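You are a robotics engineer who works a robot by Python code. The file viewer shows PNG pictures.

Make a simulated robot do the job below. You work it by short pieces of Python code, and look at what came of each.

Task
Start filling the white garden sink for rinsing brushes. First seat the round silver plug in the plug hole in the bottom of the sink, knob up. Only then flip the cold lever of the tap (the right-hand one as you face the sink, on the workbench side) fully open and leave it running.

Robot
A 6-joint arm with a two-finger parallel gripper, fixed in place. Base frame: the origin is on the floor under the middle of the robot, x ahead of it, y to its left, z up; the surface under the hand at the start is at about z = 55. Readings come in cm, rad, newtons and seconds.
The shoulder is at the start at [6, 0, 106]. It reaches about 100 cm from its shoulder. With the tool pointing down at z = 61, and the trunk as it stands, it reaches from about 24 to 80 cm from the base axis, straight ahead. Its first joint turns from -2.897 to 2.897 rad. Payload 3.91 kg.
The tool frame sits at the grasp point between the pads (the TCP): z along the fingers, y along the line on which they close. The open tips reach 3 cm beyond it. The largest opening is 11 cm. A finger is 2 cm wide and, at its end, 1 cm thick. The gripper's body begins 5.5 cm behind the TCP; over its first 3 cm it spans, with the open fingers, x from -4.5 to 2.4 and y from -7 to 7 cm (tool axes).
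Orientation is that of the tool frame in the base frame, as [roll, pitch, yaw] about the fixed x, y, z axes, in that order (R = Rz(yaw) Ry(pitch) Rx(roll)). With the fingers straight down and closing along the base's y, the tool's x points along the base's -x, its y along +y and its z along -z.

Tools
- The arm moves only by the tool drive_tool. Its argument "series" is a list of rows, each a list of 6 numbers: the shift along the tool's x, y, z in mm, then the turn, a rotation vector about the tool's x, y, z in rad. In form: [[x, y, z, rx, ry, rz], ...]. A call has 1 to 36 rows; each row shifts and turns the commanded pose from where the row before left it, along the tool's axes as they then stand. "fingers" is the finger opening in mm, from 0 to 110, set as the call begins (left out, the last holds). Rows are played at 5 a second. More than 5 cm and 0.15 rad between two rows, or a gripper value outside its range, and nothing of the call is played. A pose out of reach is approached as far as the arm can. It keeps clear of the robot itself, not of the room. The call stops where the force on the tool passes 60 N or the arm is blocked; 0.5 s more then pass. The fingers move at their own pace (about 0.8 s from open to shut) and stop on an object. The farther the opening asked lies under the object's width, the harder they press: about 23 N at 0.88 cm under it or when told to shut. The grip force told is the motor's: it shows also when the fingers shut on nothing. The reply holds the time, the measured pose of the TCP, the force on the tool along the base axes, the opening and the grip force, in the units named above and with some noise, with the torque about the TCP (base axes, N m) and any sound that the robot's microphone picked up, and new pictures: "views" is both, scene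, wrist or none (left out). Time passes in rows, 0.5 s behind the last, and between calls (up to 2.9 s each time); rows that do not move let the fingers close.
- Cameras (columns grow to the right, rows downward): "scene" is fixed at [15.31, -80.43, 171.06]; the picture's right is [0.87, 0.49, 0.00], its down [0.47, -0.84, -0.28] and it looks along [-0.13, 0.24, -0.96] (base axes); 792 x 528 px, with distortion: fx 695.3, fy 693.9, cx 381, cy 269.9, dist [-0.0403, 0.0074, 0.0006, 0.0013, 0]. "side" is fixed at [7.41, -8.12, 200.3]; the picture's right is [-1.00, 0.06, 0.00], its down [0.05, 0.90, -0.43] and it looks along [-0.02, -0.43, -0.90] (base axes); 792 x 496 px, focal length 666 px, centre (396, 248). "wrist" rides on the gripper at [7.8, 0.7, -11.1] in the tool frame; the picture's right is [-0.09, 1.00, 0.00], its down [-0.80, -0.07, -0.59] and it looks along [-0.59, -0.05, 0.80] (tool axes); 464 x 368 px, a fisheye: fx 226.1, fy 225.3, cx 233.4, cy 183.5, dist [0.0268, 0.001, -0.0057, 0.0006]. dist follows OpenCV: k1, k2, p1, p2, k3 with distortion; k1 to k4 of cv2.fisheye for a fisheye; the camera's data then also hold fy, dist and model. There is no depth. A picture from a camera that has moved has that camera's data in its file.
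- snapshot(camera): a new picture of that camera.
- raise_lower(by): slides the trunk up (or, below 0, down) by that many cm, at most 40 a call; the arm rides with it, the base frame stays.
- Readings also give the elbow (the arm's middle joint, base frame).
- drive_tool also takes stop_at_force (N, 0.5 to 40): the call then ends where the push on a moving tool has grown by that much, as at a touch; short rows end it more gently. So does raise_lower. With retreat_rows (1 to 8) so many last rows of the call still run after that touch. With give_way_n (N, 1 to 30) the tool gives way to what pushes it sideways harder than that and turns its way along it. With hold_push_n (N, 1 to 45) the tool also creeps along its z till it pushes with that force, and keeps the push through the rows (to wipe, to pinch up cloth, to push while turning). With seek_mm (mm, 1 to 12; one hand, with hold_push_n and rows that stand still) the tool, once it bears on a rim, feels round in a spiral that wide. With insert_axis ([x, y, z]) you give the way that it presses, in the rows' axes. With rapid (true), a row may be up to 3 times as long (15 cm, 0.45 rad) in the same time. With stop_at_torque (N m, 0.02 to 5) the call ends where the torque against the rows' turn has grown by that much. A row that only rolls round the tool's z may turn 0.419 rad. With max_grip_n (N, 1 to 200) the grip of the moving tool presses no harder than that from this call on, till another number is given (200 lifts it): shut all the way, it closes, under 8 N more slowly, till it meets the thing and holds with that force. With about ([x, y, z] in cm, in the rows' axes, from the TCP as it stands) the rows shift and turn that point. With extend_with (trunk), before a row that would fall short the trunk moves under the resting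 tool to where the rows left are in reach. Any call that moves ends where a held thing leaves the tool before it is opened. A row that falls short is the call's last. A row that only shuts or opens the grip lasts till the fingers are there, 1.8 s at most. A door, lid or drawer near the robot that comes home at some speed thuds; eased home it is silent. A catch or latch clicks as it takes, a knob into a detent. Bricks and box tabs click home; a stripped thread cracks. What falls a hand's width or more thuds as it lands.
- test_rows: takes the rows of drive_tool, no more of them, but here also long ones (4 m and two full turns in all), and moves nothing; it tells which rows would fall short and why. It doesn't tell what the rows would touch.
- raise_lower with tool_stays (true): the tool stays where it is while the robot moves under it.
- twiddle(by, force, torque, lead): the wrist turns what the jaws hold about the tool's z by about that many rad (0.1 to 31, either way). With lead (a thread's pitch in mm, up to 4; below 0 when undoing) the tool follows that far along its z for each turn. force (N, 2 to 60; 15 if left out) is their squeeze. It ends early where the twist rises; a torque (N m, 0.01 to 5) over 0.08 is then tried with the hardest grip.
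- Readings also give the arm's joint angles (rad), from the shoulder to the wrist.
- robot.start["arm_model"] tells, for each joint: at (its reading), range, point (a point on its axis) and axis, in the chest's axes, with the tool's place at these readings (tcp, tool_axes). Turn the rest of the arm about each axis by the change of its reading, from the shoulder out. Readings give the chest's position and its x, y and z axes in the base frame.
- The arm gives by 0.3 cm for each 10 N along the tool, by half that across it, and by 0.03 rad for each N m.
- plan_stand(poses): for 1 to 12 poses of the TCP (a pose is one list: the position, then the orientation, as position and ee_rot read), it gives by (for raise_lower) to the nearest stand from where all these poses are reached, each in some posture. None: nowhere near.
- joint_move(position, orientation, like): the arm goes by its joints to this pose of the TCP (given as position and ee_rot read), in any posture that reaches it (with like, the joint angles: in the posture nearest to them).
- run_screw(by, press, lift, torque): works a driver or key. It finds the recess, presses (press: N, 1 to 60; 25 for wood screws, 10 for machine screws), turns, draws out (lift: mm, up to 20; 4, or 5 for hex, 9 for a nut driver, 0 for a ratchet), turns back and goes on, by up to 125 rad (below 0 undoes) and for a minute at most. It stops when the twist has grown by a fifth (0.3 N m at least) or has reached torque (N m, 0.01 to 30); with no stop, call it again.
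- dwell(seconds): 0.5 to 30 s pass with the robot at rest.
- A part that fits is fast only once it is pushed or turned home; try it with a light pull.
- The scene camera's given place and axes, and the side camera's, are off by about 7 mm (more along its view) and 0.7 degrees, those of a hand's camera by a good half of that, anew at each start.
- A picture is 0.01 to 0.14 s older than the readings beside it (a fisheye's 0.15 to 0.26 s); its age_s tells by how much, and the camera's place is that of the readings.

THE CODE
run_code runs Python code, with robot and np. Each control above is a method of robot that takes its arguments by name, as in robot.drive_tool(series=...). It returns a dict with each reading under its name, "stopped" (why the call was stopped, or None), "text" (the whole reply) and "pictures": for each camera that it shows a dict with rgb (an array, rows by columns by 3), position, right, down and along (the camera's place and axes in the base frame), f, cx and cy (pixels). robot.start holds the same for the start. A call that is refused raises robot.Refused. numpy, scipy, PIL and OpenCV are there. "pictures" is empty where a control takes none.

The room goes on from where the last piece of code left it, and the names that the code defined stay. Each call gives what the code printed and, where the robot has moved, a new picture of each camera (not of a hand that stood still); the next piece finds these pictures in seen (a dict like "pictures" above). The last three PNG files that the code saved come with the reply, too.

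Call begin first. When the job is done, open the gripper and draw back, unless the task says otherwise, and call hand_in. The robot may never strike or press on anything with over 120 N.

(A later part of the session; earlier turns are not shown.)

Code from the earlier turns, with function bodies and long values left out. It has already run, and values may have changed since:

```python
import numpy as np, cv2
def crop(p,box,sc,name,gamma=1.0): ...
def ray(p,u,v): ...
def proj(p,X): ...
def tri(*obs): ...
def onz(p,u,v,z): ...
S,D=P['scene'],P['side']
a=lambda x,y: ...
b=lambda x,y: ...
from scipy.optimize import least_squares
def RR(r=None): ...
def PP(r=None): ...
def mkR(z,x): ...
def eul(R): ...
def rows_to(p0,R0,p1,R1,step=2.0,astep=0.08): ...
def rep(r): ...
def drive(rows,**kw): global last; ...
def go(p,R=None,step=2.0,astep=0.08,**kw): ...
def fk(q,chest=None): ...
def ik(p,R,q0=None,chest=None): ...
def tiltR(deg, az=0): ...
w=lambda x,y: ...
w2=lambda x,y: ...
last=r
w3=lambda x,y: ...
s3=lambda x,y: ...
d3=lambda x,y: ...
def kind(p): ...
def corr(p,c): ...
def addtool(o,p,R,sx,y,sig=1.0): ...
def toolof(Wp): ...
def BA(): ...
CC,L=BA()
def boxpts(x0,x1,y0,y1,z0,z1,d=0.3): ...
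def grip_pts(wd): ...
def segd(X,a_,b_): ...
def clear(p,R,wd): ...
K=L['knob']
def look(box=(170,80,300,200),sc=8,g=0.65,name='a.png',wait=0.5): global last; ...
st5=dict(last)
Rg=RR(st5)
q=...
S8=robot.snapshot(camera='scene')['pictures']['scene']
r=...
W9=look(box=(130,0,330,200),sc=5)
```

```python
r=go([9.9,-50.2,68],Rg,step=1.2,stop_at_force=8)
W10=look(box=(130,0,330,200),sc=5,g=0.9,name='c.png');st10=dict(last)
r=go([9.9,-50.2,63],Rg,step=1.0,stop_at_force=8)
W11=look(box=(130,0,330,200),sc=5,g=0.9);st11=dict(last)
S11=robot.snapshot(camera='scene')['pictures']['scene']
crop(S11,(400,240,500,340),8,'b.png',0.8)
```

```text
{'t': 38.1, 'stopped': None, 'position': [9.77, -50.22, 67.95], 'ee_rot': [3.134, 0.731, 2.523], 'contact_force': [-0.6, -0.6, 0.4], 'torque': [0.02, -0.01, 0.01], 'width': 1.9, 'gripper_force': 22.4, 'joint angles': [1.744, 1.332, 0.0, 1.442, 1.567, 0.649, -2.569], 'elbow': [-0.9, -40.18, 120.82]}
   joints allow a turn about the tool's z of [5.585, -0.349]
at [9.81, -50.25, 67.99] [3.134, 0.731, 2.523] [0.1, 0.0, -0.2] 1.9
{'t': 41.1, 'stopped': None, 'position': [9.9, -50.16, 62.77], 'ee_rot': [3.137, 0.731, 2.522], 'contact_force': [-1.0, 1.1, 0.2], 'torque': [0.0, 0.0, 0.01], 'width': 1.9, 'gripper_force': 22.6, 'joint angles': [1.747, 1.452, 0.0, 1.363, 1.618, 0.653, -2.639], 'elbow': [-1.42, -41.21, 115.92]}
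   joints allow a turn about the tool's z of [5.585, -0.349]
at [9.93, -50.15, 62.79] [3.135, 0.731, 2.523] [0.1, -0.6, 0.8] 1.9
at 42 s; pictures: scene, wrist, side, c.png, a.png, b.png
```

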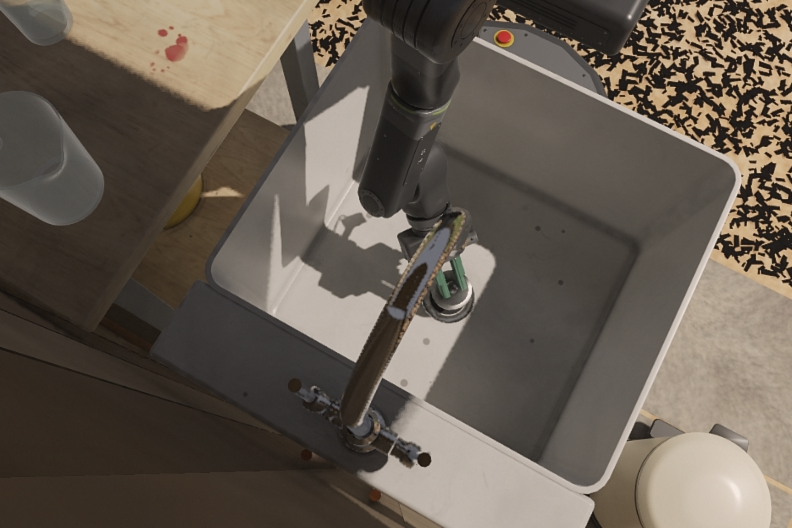

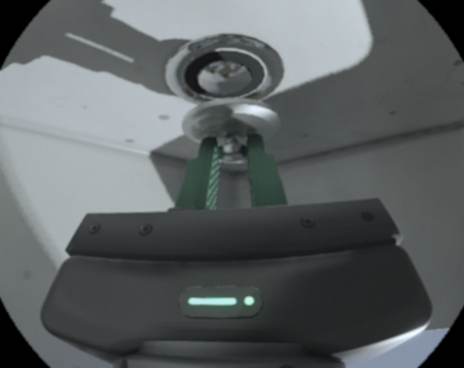

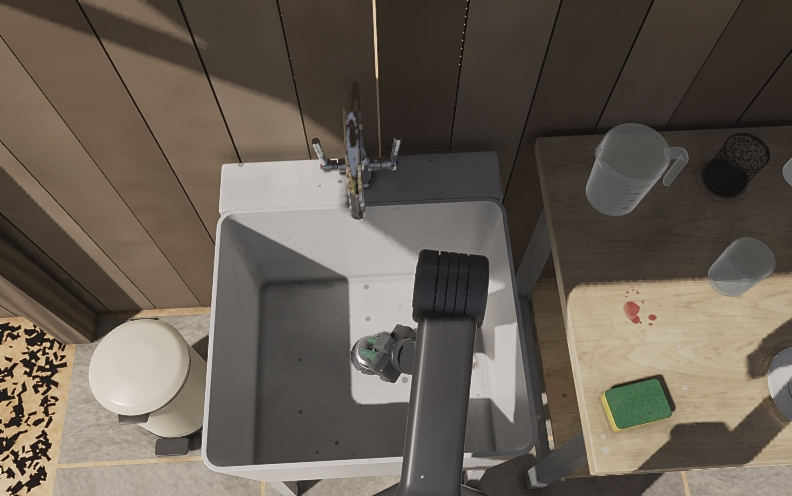

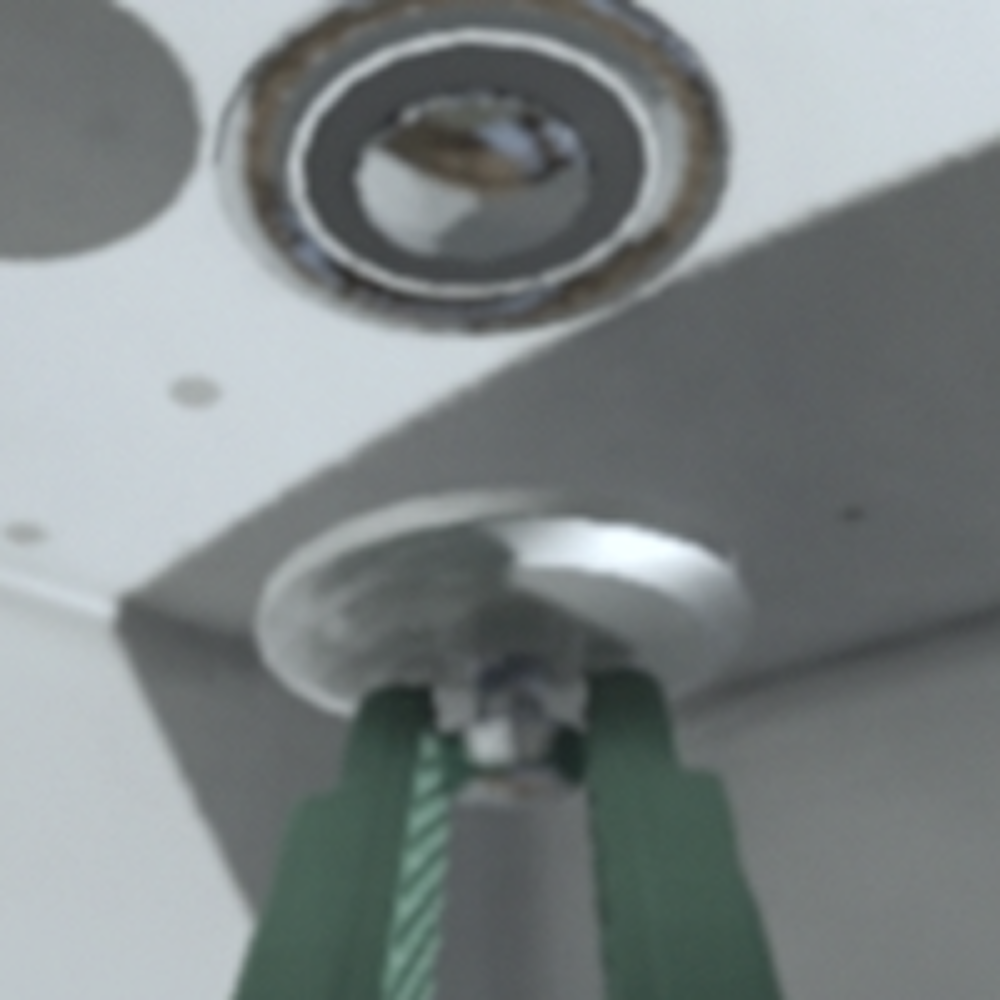

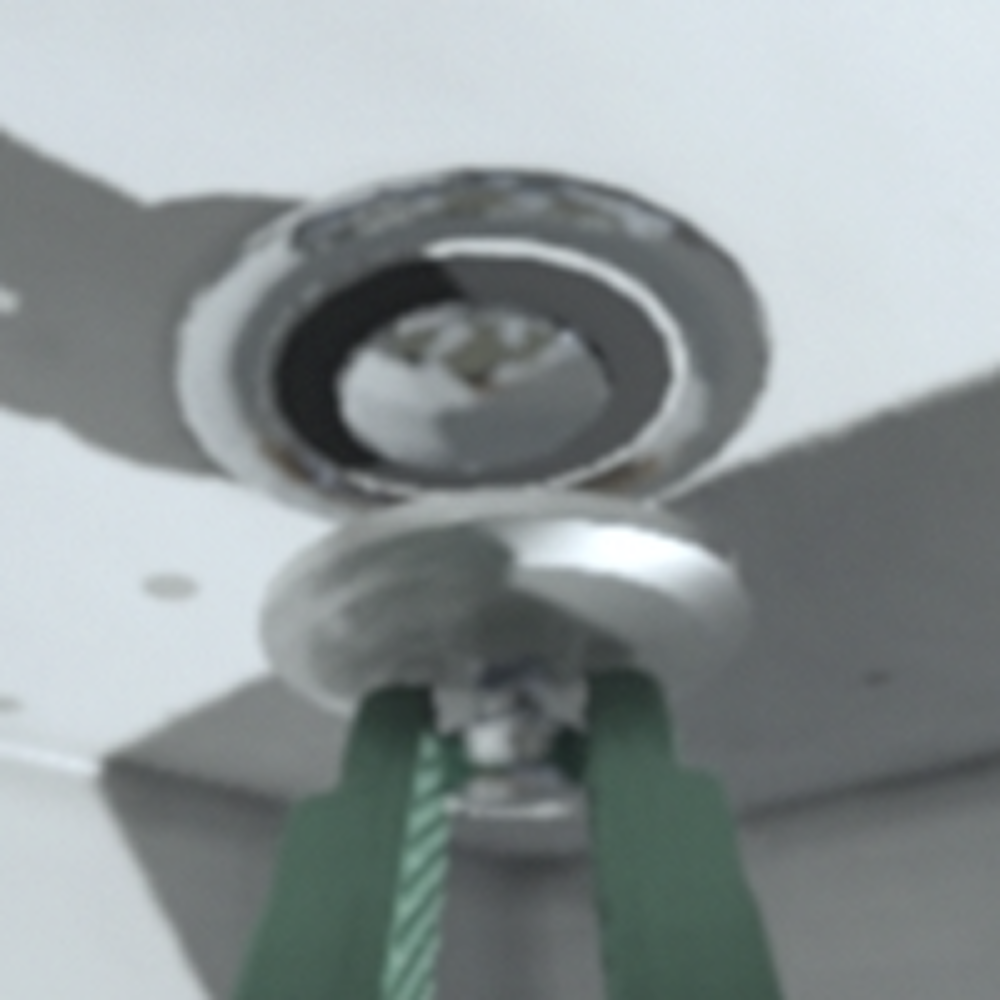

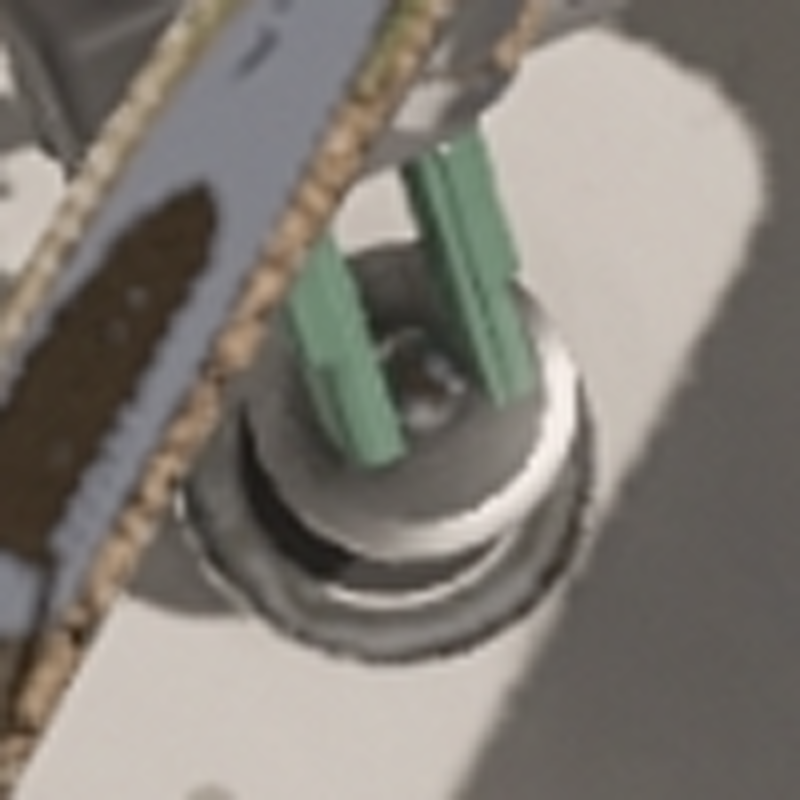

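```python
def cw(Wp,pts,box=(130,0),sc=5): return [(corr(Wp,CC),box[0]+(x+.5)/sc-.5,box[1]+(y+.5)/sc-.5) for x,y in pts]
def fitcirc(obs,x0):
    rs=[ray(*o) for o in obs]
    def f(x):
        out=[]
        for o,d in rs:
            X=o+d*(x[2]-o[2])/d[2];v=X[:2]-x[:2];e=np.linalg.norm(v)-x[3]
            # scale to angular error
            n=np.r_[v/np.linalg.norm(v),0];t=np.r_[-n[1],n[0],0];m=np.cross(t,d);m/=np.linalg.norm(m)
            out.append(e*abs(n@m)/np.linalg.norm(X-o)*400)
        return out
    s=least_squares(f,x0);return s.x,np.abs(s.fun).max()
white=cw(W10,[(297,165),(480,35),(652,160),(470,291),(350,75),(600,72),(350,252),(600,248)])+cw(W11,[(480,245),(678,360),(600,275),(620,450),(400,490)])
whiteS=cw(S,[(236,378),(384,234),(531,378),(384,521)],(400,250),8)
print('white W',fitcirc(white,[11,-51,55,3]));print('white W+S',fitcirc(white+whiteS,[11,-51,55,3]))
outer=cw(W10,[(216,160),(733,150),(470,336),(300,280),(650,272)])+cw(W11,[(176,370),(480,167),(772,345),(300,208),(680,222),(250,480),(700,475)])
outerS=cw(S,[(183,400),(390,174),(596,378),(390,584)],(400,250),8)
print('outer W',fitcirc(outer,[11,-51,55,4]));print('outer W+S',fitcirc(outer+outerS,[11,-51,55,4]))
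plugW=cw(W11,[(260,625),(753,605),(500,503),(350,535),(660,522),(320,700),(690,685)])
plugS=cw(S11,[(252,410),(410,243),(577,400),(415,562),(300,518),(530,515)],(400,240),8)
print('plug',fitcirc(plugW+plugS,[11,-51,59,3.3]))
kt=RR(st5).T@(K-PP(st5));print('kt',kt,'knob now',PP()+RR()@kt)
print('spots',tri(*cw(W9,[(255,197)]),*cw(W10,[(195,392)]),*cw(W11,[(169,586)]),(corr(S,CC),426,341.3)))
```

```text
white W (array([ 11.1 , -51.12,  54.92,   3.13]), np.float64(1.663577379951563))
white W+S (array([ 11.08, -51.09,  54.95,   3.12]), np.float64(1.6124532093648873))
outer W (array([ 10.72, -50.81,  55.34,   4.44]), np.float64(2.393372650356547))
outer W+S (array([ 10.88, -50.92,  55.17,   4.49]), np.float64(2.83213849954512))
plug (array([ 11.14, -50.88,  59.4 ,   3.42]), np.float64(1.1399287814874255))
kt [-0.04  0.08  2.1 ] knob now [ 11.15 -50.9   61.25]
spots (array([ 11.47, -59.63,  54.9 ]), [0.07, 0.07, 0.09, 0.1])
at 42 s; pictures: none, as the robot has not moved
```

```python
def mv(d,n=1,**kw):
    d=RR().T@np.array(d,float)*10/n
    return drive([[float(d[0]),float(d[1]),float(d[2]),0,0,0]]*n,**kw)
r=mv([-0.08,-0.2,-2.7],6,stop_at_force=4)
W12=look(box=(130,0,330,200),sc=5,g=0.9);st12=dict(last)
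S12=robot.snapshot(camera='scene')['pictures']['scene']
crop(S12,(400,240,500,340),8,'b.png',0.8)
print('knob now',PP()+RR()@kt)
```

```text
{'t': 43.2, 'stopped': None, 'position': [9.87, -50.37, 60.15], 'ee_rot': [3.135, 0.731, 2.523], 'contact_force': [-0.7, -0.7, -0.2], 'torque': [-0.01, -0.04, -0.01], 'width': 1.9, 'gripper_force': 23.4, 'joint angles': [1.751, 1.518, 0.0, 1.306, 1.627, 0.653, -2.653], 'elbow': [-1.75, -42.04, 113.15]}
   joints allow a turn about the tool's z of [5.585, -0.349]
at [9.87, -50.37, 60.16] [3.135, 0.731, 2.523] [0.5, 0.2, -0.4] 1.9
knob now [ 11.09 -51.12  58.62]
at 44 s; pictures: scene, wrist, side, a.png, b.png
```

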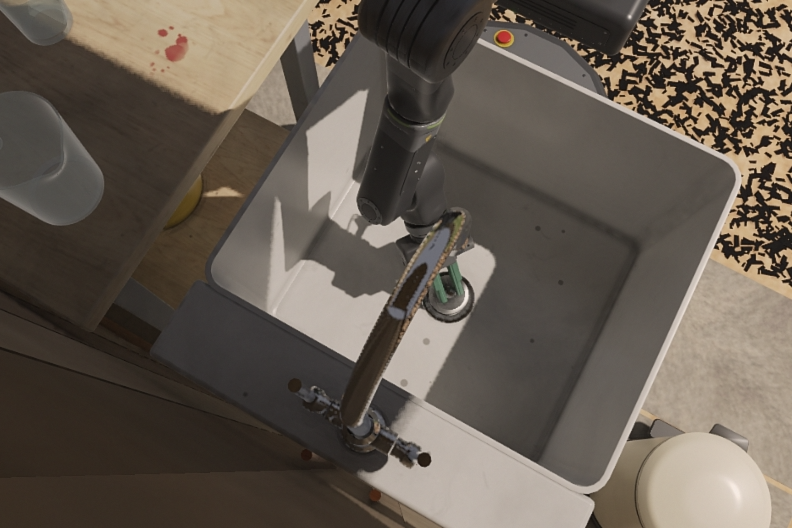

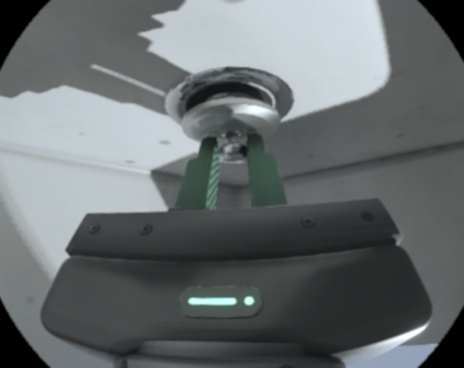

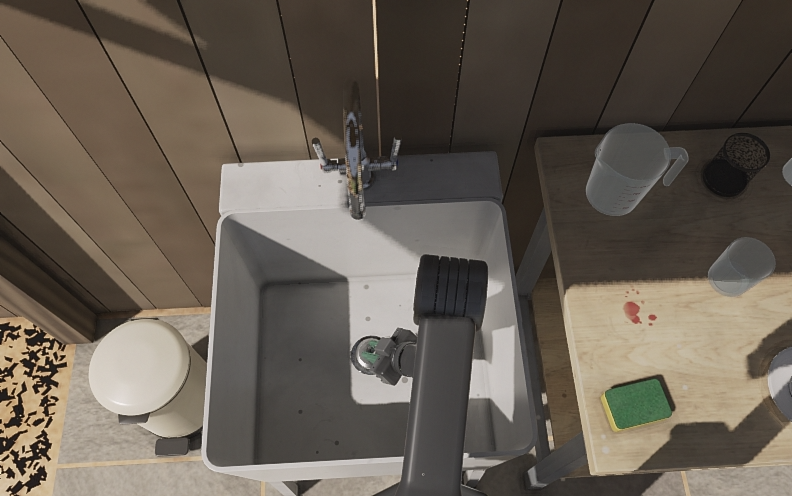

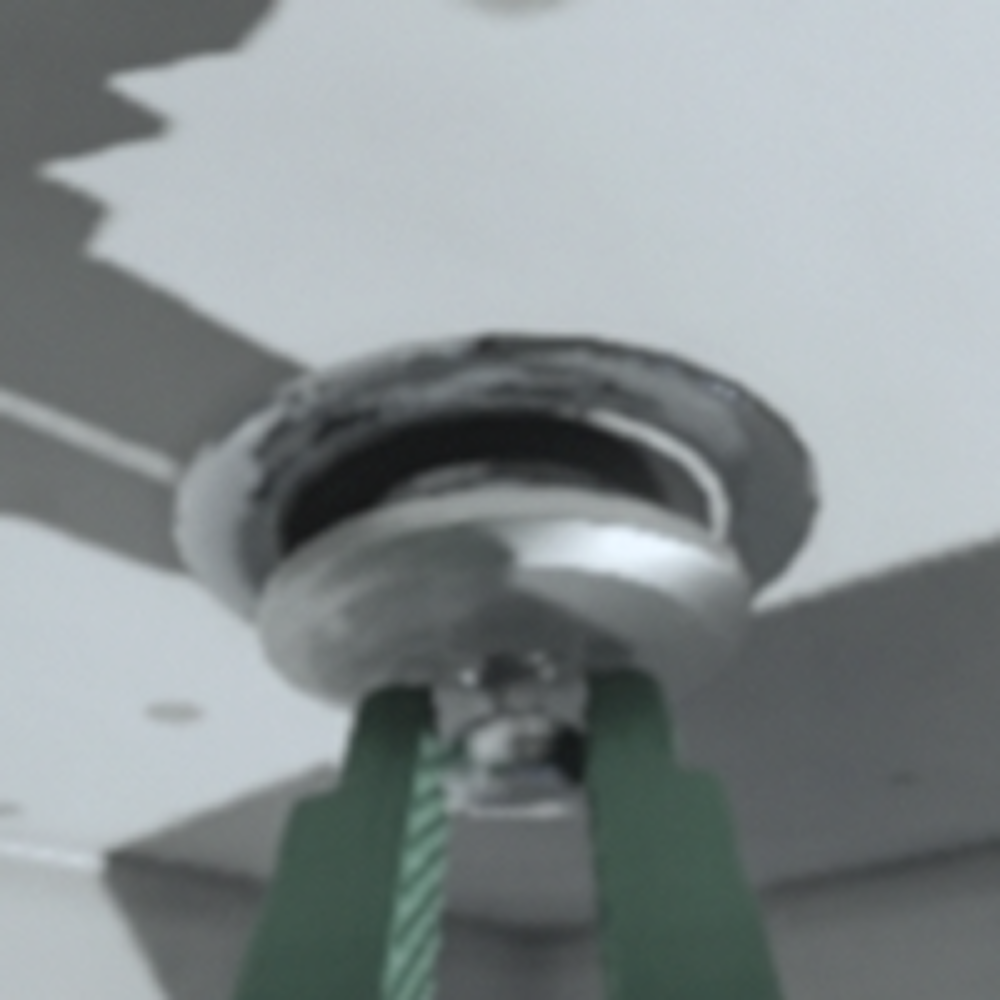

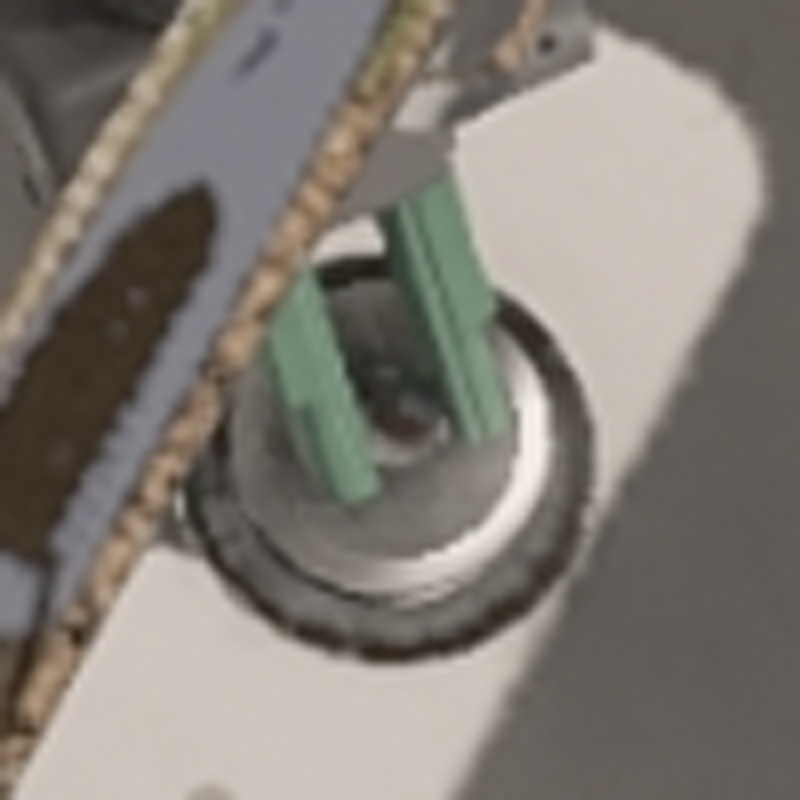

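```python
r=mv([0,0,-2.0],20,stop_at_force=3)
W13=look(box=(150,50,320,180),sc=6,g=0.9);st13=dict(last);print(last.get('mean force'))
S13=robot.snapshot(camera='scene')['pictures']['scene']
crop(S13,(400,240,500,340),8,'b.png',0.8)
print('knob now',PP()+RR()@kt)
```

```text
{'t': 47.3, 'stopped': "stopped in row 15: the force on the tool changed by as much as was asked; the commanded pose now lies on the row's line, as far along as the tool got", 'position': [9.79, -50.23, 58.78], 'ee_rot': [3.137, 0.731, 2.525], 'contact_force': [0.9, -0.1, 1.4], 'torque': [-0.05, -0.01, 0.0], 'width': 1.9, 'gripper_force': 23.7, 'joint angles': [1.752, 1.548, 0.0, 1.281, 1.634, 0.654, -2.663], 'elbow': [-1.6, -42.27, 112.09]}
   joints allow a turn about the tool's z of [5.585, -0.349]
   stopped in row 15 the force on the tool changed by as much as was asked; the commanded pose now lies on the row's line, as far along as the tool got
at [9.79, -50.23, 58.78] [3.137, 0.731, 2.525] [0.8, 0.2, 1.0] 1.9
[0.54, 0.29, 1.34]
knob now [ 11.01 -50.98  57.24]
at 48 s; pictures: scene, wrist, side, a.png, b.png
```

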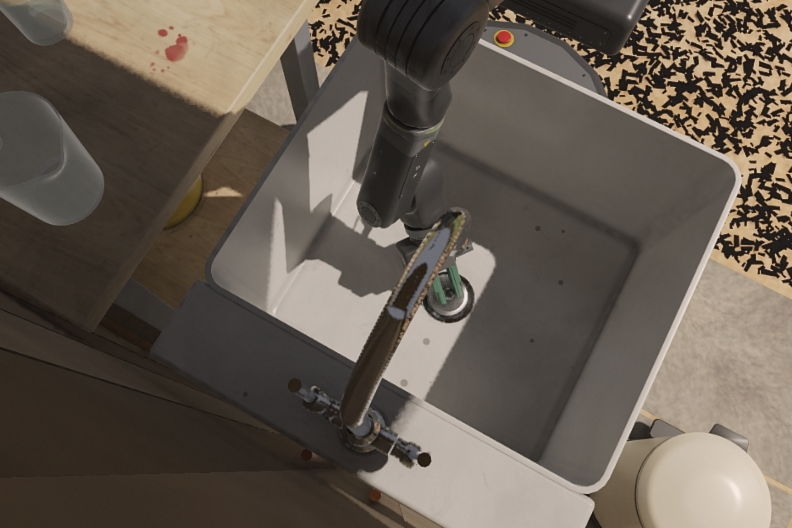

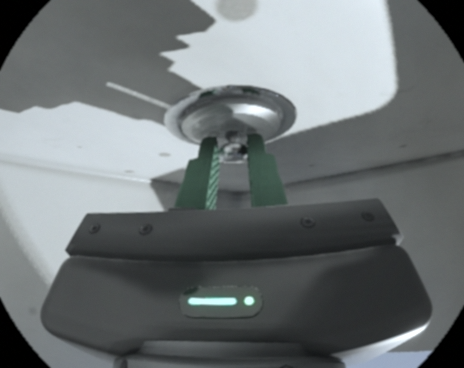

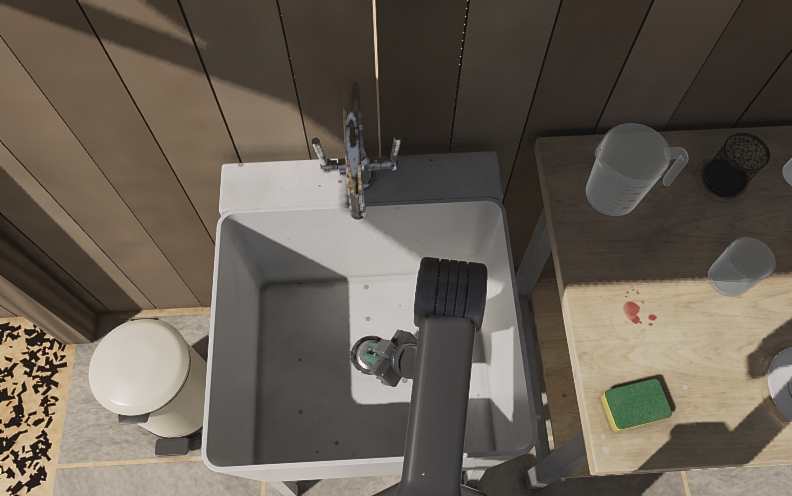

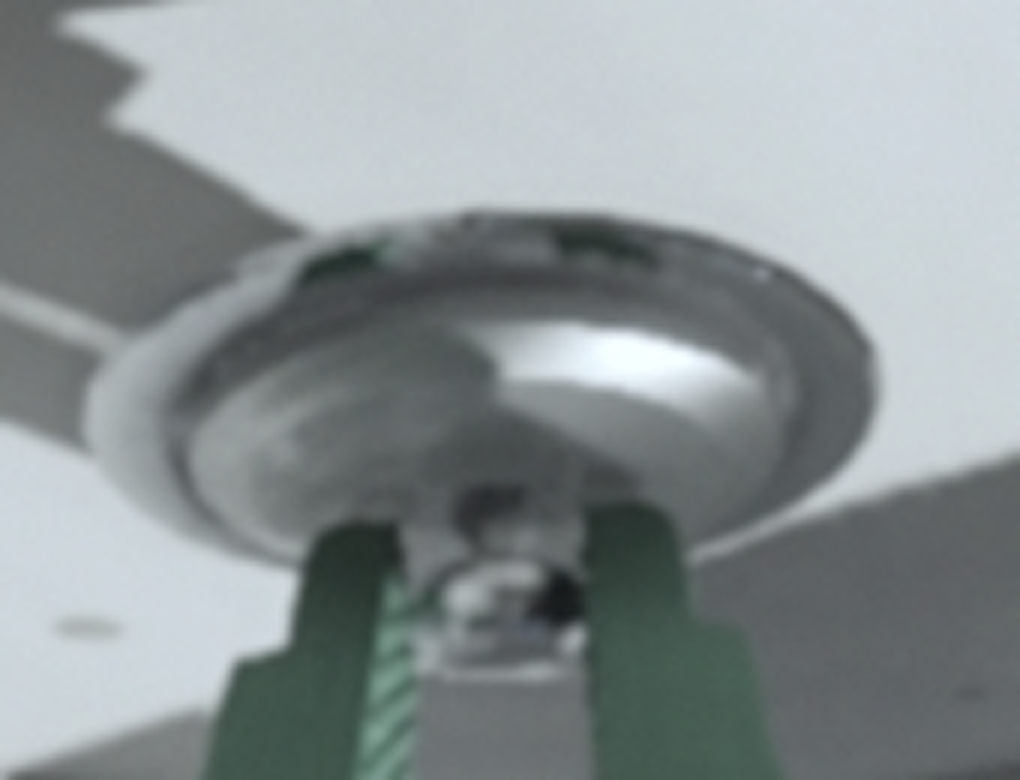

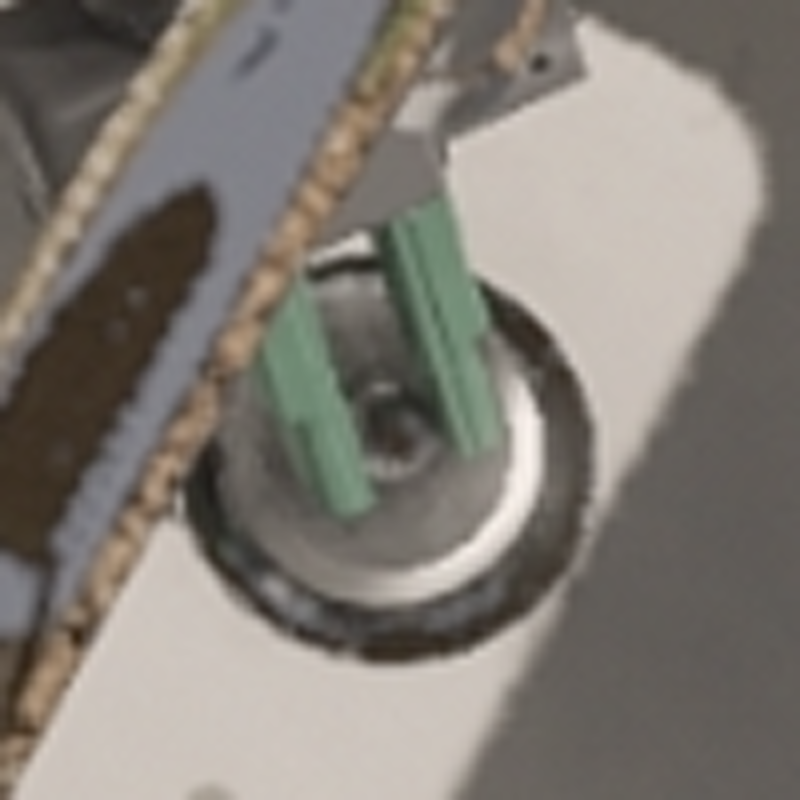

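```python
r=mv([0.06,-0.08,0],2)
r=mv([0,0,-0.5],10,stop_at_force=7)
W14=look(box=(150,50,320,180),sc=6,g=0.9);st14=dict(last);print(last.get('mean force'))
S14=robot.snapshot(camera='scene')['pictures']['scene']
crop(S14,(400,240,500,340),8,'b.png',0.8)
print('knob now',PP()+RR()@kt)
```

```text
{'t': 48.4, 'stopped': None, 'position': [9.86, -50.49, 58.84], 'ee_rot': [3.134, 0.731, 2.523], 'contact_force': [-0.7, 0.5, -0.7], 'torque': [-0.02, 0.03, 0.03], 'width': 1.9, 'gripper_force': 22.8, 'joint angles': [1.749, 1.546, 0.0, 1.279, 1.63, 0.653, -2.656], 'elbow': [-1.51, -41.98, 112.38]}
   joints allow a turn about the tool's z of [5.585, -0.349]
{'t': 50.3, 'stopped': "stopped in row 7: the force on the tool changed by as much as was asked; the commanded pose now lies on the row's line, as far along as the tool got", 'position': [9.89, -50.46, 58.82], 'ee_rot': [3.134, 0.731, 2.523], 'contact_force': [-1.3, 0.4, 0.4], 'torque': [0.01, 0.01, 0.01], 'width': 1.9, 'gripper_force': 22.6, 'joint angles': [1.749, 1.546, 0.0, 1.281, 1.632, 0.653, -2.658], 'elbow': [-1.51, -41.98, 112.38]}
   joints allow a turn about the tool's z of [5.585, -0.349]
   stopped in row 7 the force on the tool changed by as much as was asked; the commanded pose now lies on the row's line, as far along as the tool got
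at [9.86, -50.51, 58.81] [3.138, 0.731, 2.524] [1.3, 0.9, 0.8] 1.9
[0.48, 0.69, 0.5]
knob now [ 11.08 -51.27  57.27]
at 51 s; pictures: scene, wrist, side, a.png, b.png
```

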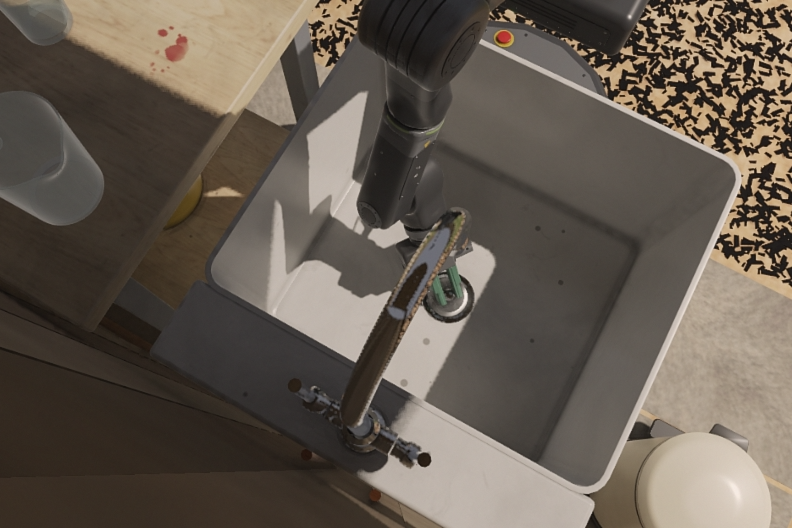

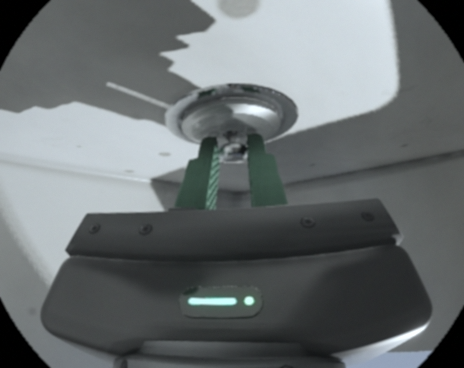

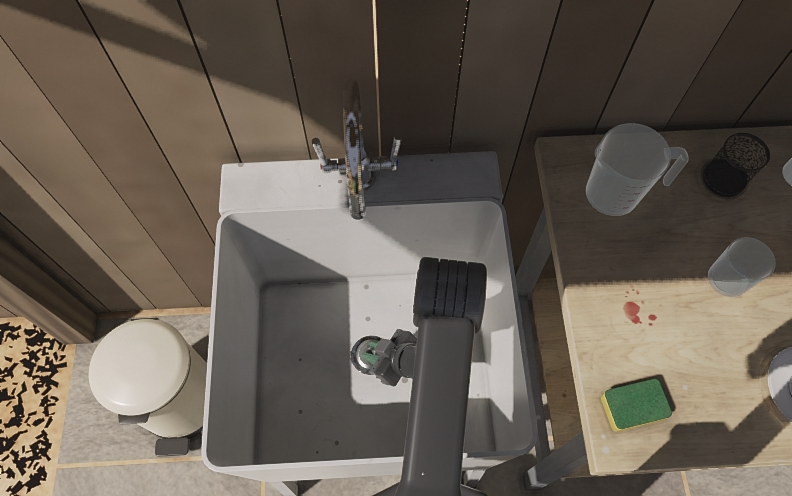

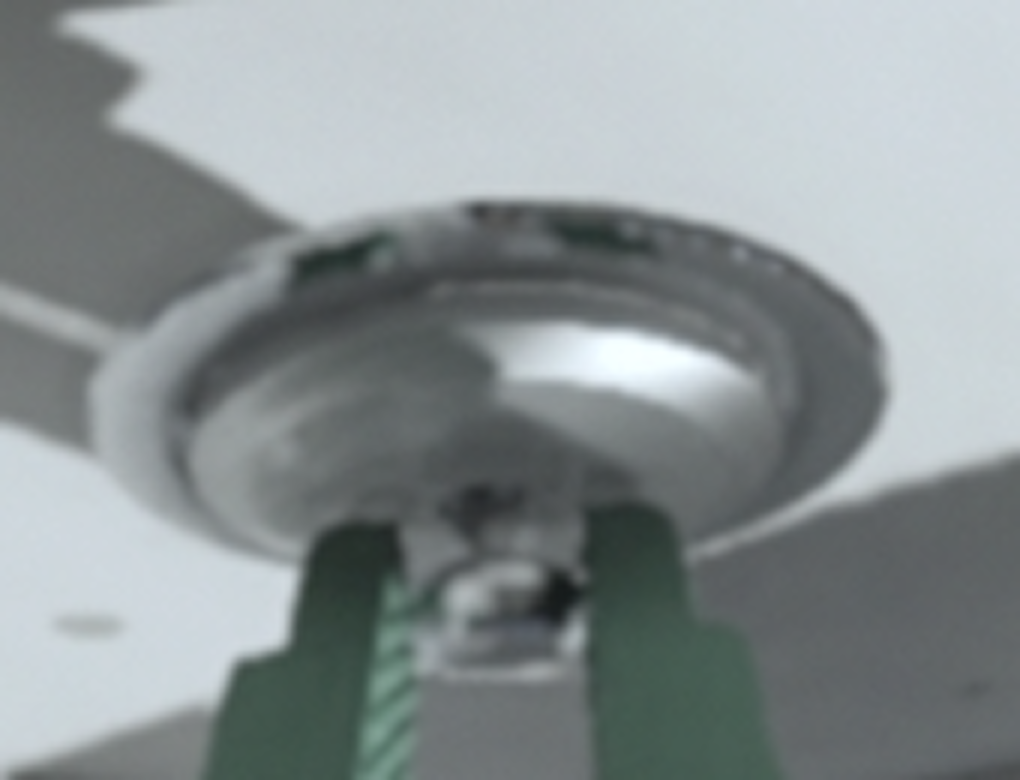

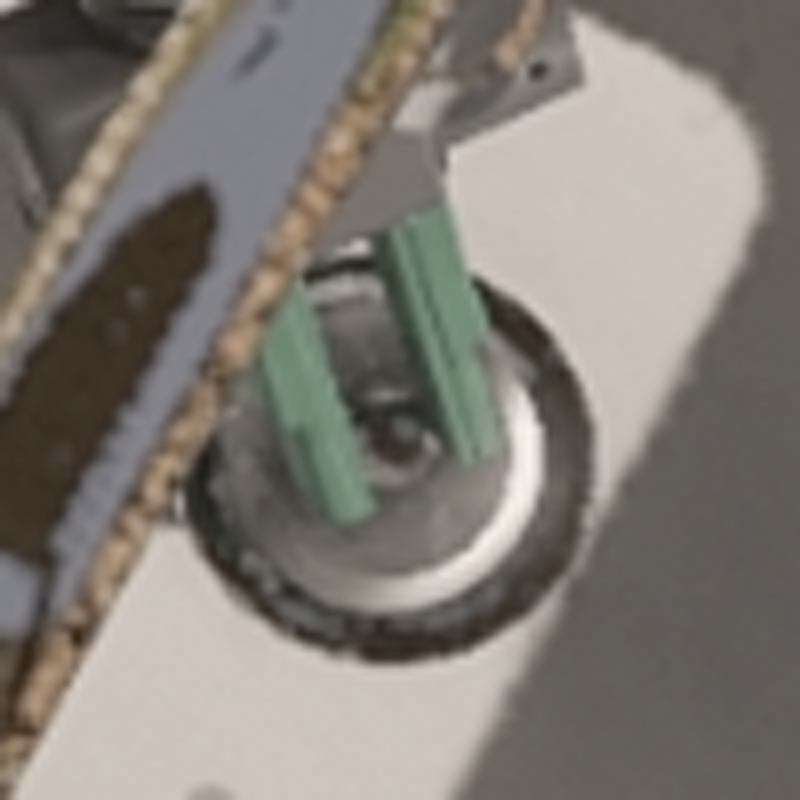

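```python
r=drive([[0,0,0,0,0,0]]*4,fingers=36)
r=drive([[-1,0,-4,0,0,0]]*3+[[-3,0,-8,0,0,0]]*4)
W15=look(box=(150,20,320,150),sc=6,g=0.9,name='c.png');st15=dict(last)
r=go([6,-48,72],Rg,step=1.2)
W16=look(box=(150,0,320,130),sc=6,g=0.9);st16=dict(last)
S16=robot.snapshot(camera='scene')['pictures']['scene']
crop(S16,(400,250,500,350),8,'b.png',0.8)
```

```text
{'t': 52.5, 'stopped': None, 'position': [9.79, -50.53, 58.86], 'ee_rot': [3.135, 0.734, 2.523], 'contact_force': [0.4, 1.1, 0.9], 'torque': [-0.02, -0.01, 0.02], 'width': 3.59, 'gripper_force': 0.0, 'joint angles': [1.749, 1.55, 0.0, 1.276, 1.628, 0.654, -2.655], 'elbow': [-1.66, -41.96, 111.59]}
   mean force [0.13, 0.29, 0.57]
   joints allow a turn about the tool's z of [5.585, -0.349]
{'t': 54.3, 'stopped': None, 'position': [8.33, -49.5, 63.1], 'ee_rot': [3.135, 0.734, 2.523], 'contact_force': [-0.6, -0.9, 0.1], 'torque': [-0.02, -0.03, -0.06], 'width': 3.59, 'gripper_force': 0.0, 'joint angles': [1.785, 1.449, 0.0, 1.377, 1.595, 0.665, -2.655], 'elbow': [-2.65, -41.1, 116.48]}
   joints allow a turn about the tool's z of [5.585, -0.349]
at [8.36, -49.51, 63.15] [3.135, 0.734, 2.523] [-0.9, -1.5, -0.3] 3.59
{'t': 56.7, 'stopped': None, 'position': [6.02, -47.87, 72.01], 'ee_rot': [-3.139, 0.728, 2.529], 'contact_force': [-0.2, 0.7, 0.8], 'torque': [-0.04, 0.02, -0.02], 'width': 3.59, 'gripper_force': 0.1, 'joint angles': [1.827, 1.23, 0.0, 1.539, 1.491, 0.675, -2.574], 'elbow': [-3.96, -37.64, 125.07]}
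   joints allow a turn about the tool's z of [5.585, -0.349]
at [6.04, -47.88, 71.99] [-3.138, 0.729, 2.529] [-0.2, 0.3, 1.1] 3.59
at 57 s; pictures: scene, wrist, side, c.png, a.png, b.png
```

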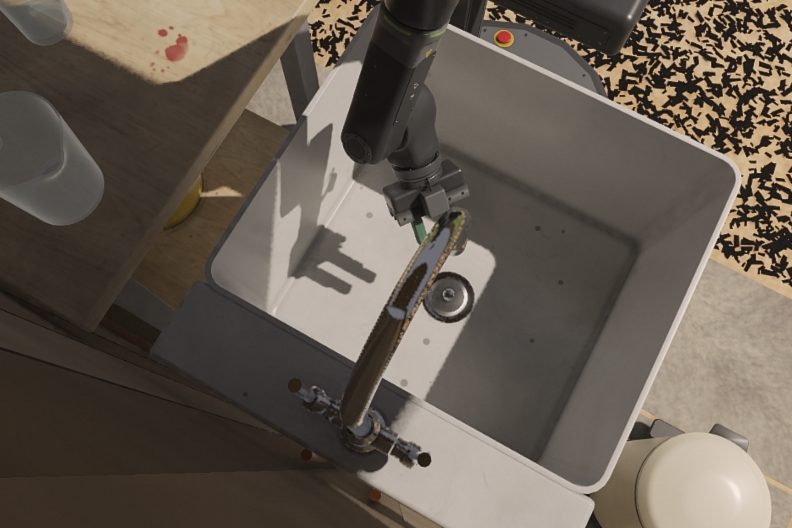

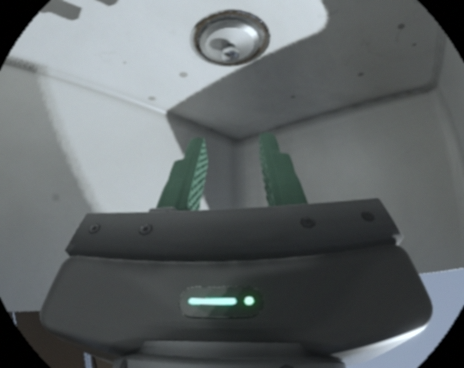

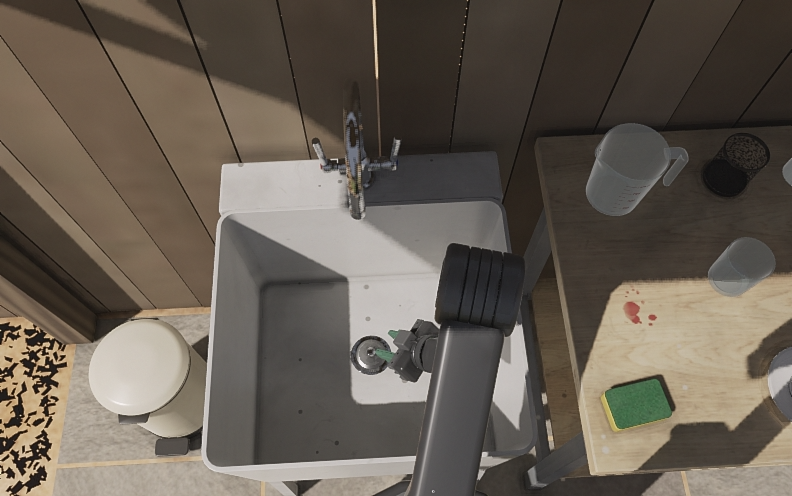

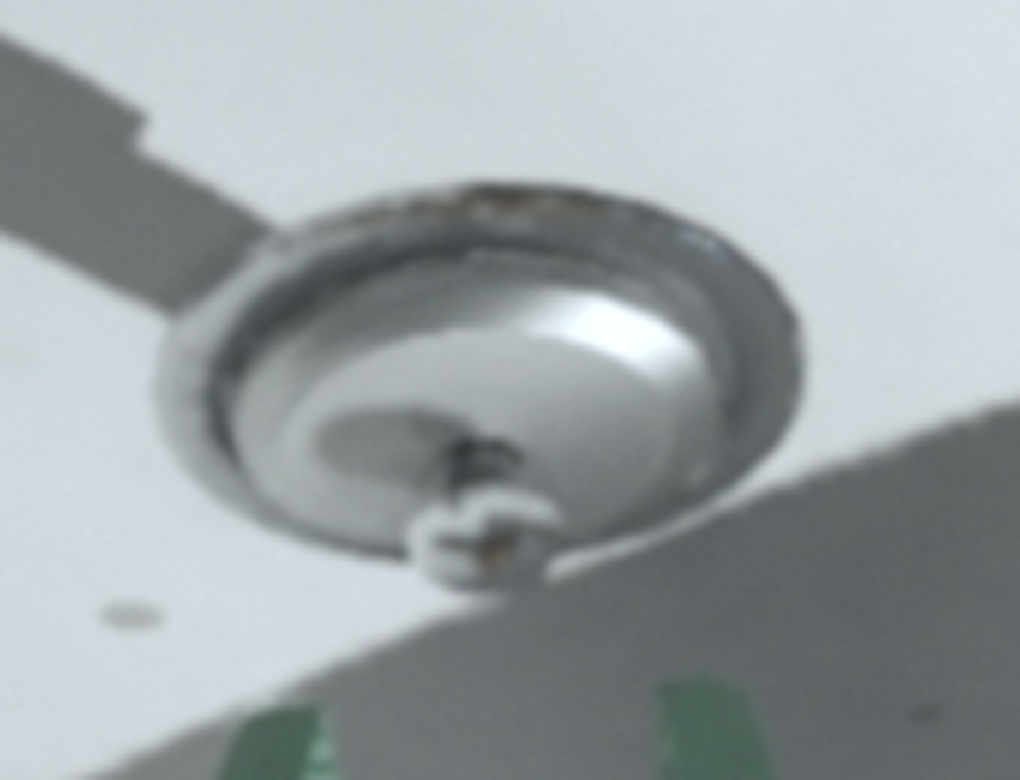

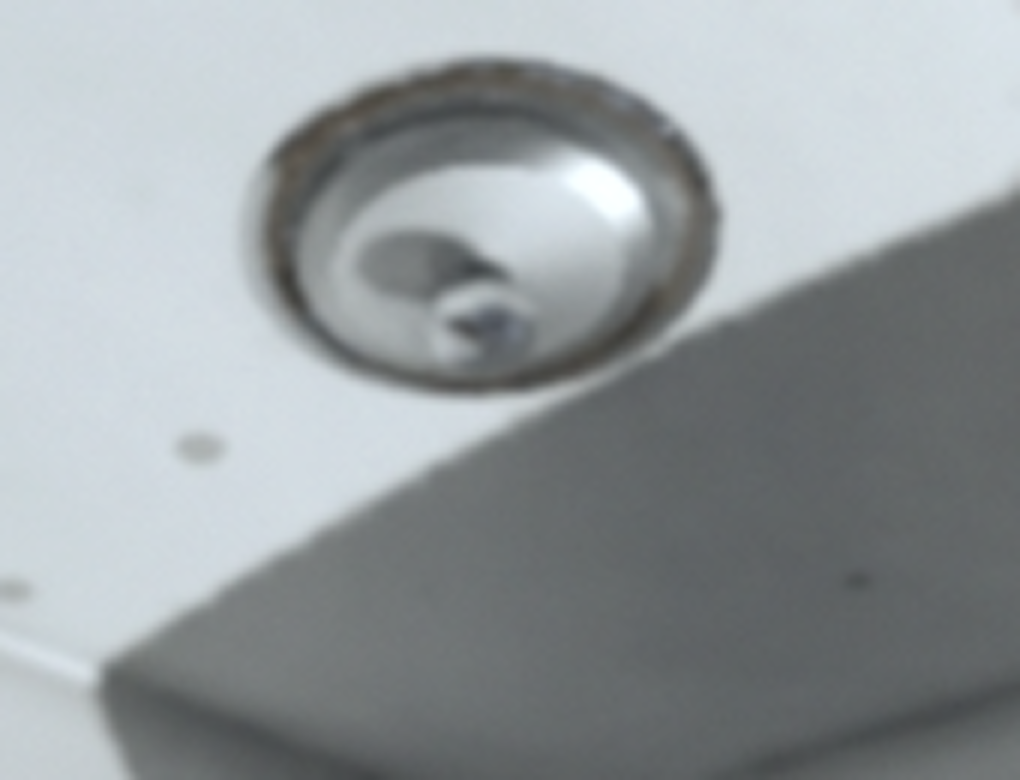

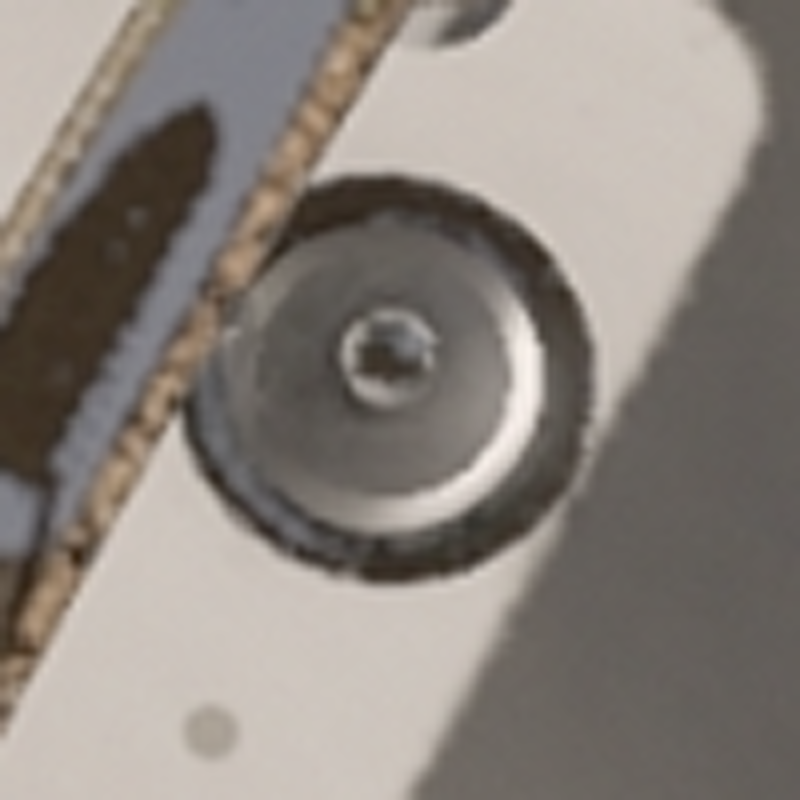

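```python
print('plug knob',tri(*cw(W15,[(483,542)],(150,20),6),*cw(W16,[(483,327)],(150,0),6),*cw(S16,[(388,357)],(400,250),8)))
for p in([4,-53,85],[-1,-58,94]):
    r=go(p,Rg,step=1.8)
Rl=tiltR(50,60)
for p in([-3,-70,101],[3,-76,99],[3,-70,94]): print(ik(np.array(p),Rl)[:2],clear(np.array(p),Rl,5))
r=go([-3,-70,101],Rl,step=1.5,fingers=50)
W17=look(box=(150,60,320,220),sc=6,g=0.7);st17=dict(last)
```

```text
plug knob (array([ 11.03, -51.13,  57.23]), [0.15, 0.12, 0.07])
{'t': 59.2, 'stopped': None, 'position': [4.05, -52.95, 85.13], 'ee_rot': [3.141, 0.731, 2.526], 'contact_force': [0.2, 0.2, -1.2], 'torque': [0.01, 0.0, -0.02], 'width': 3.59, 'gripper_force': 0.0, 'joint angles': [1.796, 0.948, 0.0, 1.501, 1.143, 0.744, -2.084], 'elbow': [-1.31, -31.13, 134.96]}
   joints allow a turn about the tool's z of [5.061, -0.873]
{'t': 61.0, 'stopped': None, 'position': [-1.24, -58.01, 93.89], 'ee_rot': [3.139, 0.731, 2.526], 'contact_force': [-0.5, 0.1, 0.1], 'torque': [-0.01, -0.02, 0.0], 'width': 3.59, 'gripper_force': 0.0, 'joint angles': [1.847, 0.852, 0.0, 1.319, 0.909, 0.922, -1.789], 'elbow': [-2.01, -27.99, 138.15]}
   joints allow a turn about the tool's z of [4.712, -1.222]
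(array([ 1.86,  1.01,  0.  ,  0.82,  0.91,  1.23, -1.62]), 0.0) {'hub': (10.0, 18.5), 'lever': (6.2, 13.3), 'body': (12.0, 19.2), 'riser': (12.4, 16.4), 'top': (16.8, 13.3), 'nose': (12.4, 11.0), 'ymin': -75.4, 'zmin': (98.3, 99.1)}
(array([ 1.75,  1.13,  0.  ,  0.64,  0.89,  1.18, -1.5 ]), 0.0) {'hub': (4.1, 11.2), 'lever': (0.1, 5.8), 'body': (3.4, 11.5), 'riser': (4.0, 8.2), 'top': (14.4, 10.4), 'nose': (12.7, 10.3), 'ymin': -81.4, 'zmin': (96.3, 97.1)}
(array([ 1.77,  1.07,  0.  ,  0.91,  0.97,  1.07, -1.71]), 0.0) {'hub': (3.1, 10.1), 'lever': (3.3, 5.5), 'body': (6.1, 11.3), 'riser': (7.6, 11.2), 'top': (18.8, 14.0), 'nose': (10.4, 6.7), 'ymin': -75.4, 'zmin': (91.3, 92.1)}
{'t': 63.6, 'stopped': None, 'position': [-3.07, -69.99, 100.83], 'ee_rot': [-3.139, 0.869, 2.618], 'contact_force': [-0.3, 0.5, -0.4], 'torque': [0.01, -0.03, 0.0], 'width': 5.01, 'gripper_force': 0.1, 'joint angles': [1.857, 1.002, 0.0, 0.833, 0.911, 1.218, -1.628], 'elbow': [-3.69, -32.17, 133.26]}
   joints allow a turn about the tool's z of [4.538, -1.396]
at [-3.07, -70.0, 100.81] [-3.139, 0.869, 2.618] [0.1, 0.5, 0.1] 5.01
at 64 s; pictures: scene, wrist, side, a.png
```

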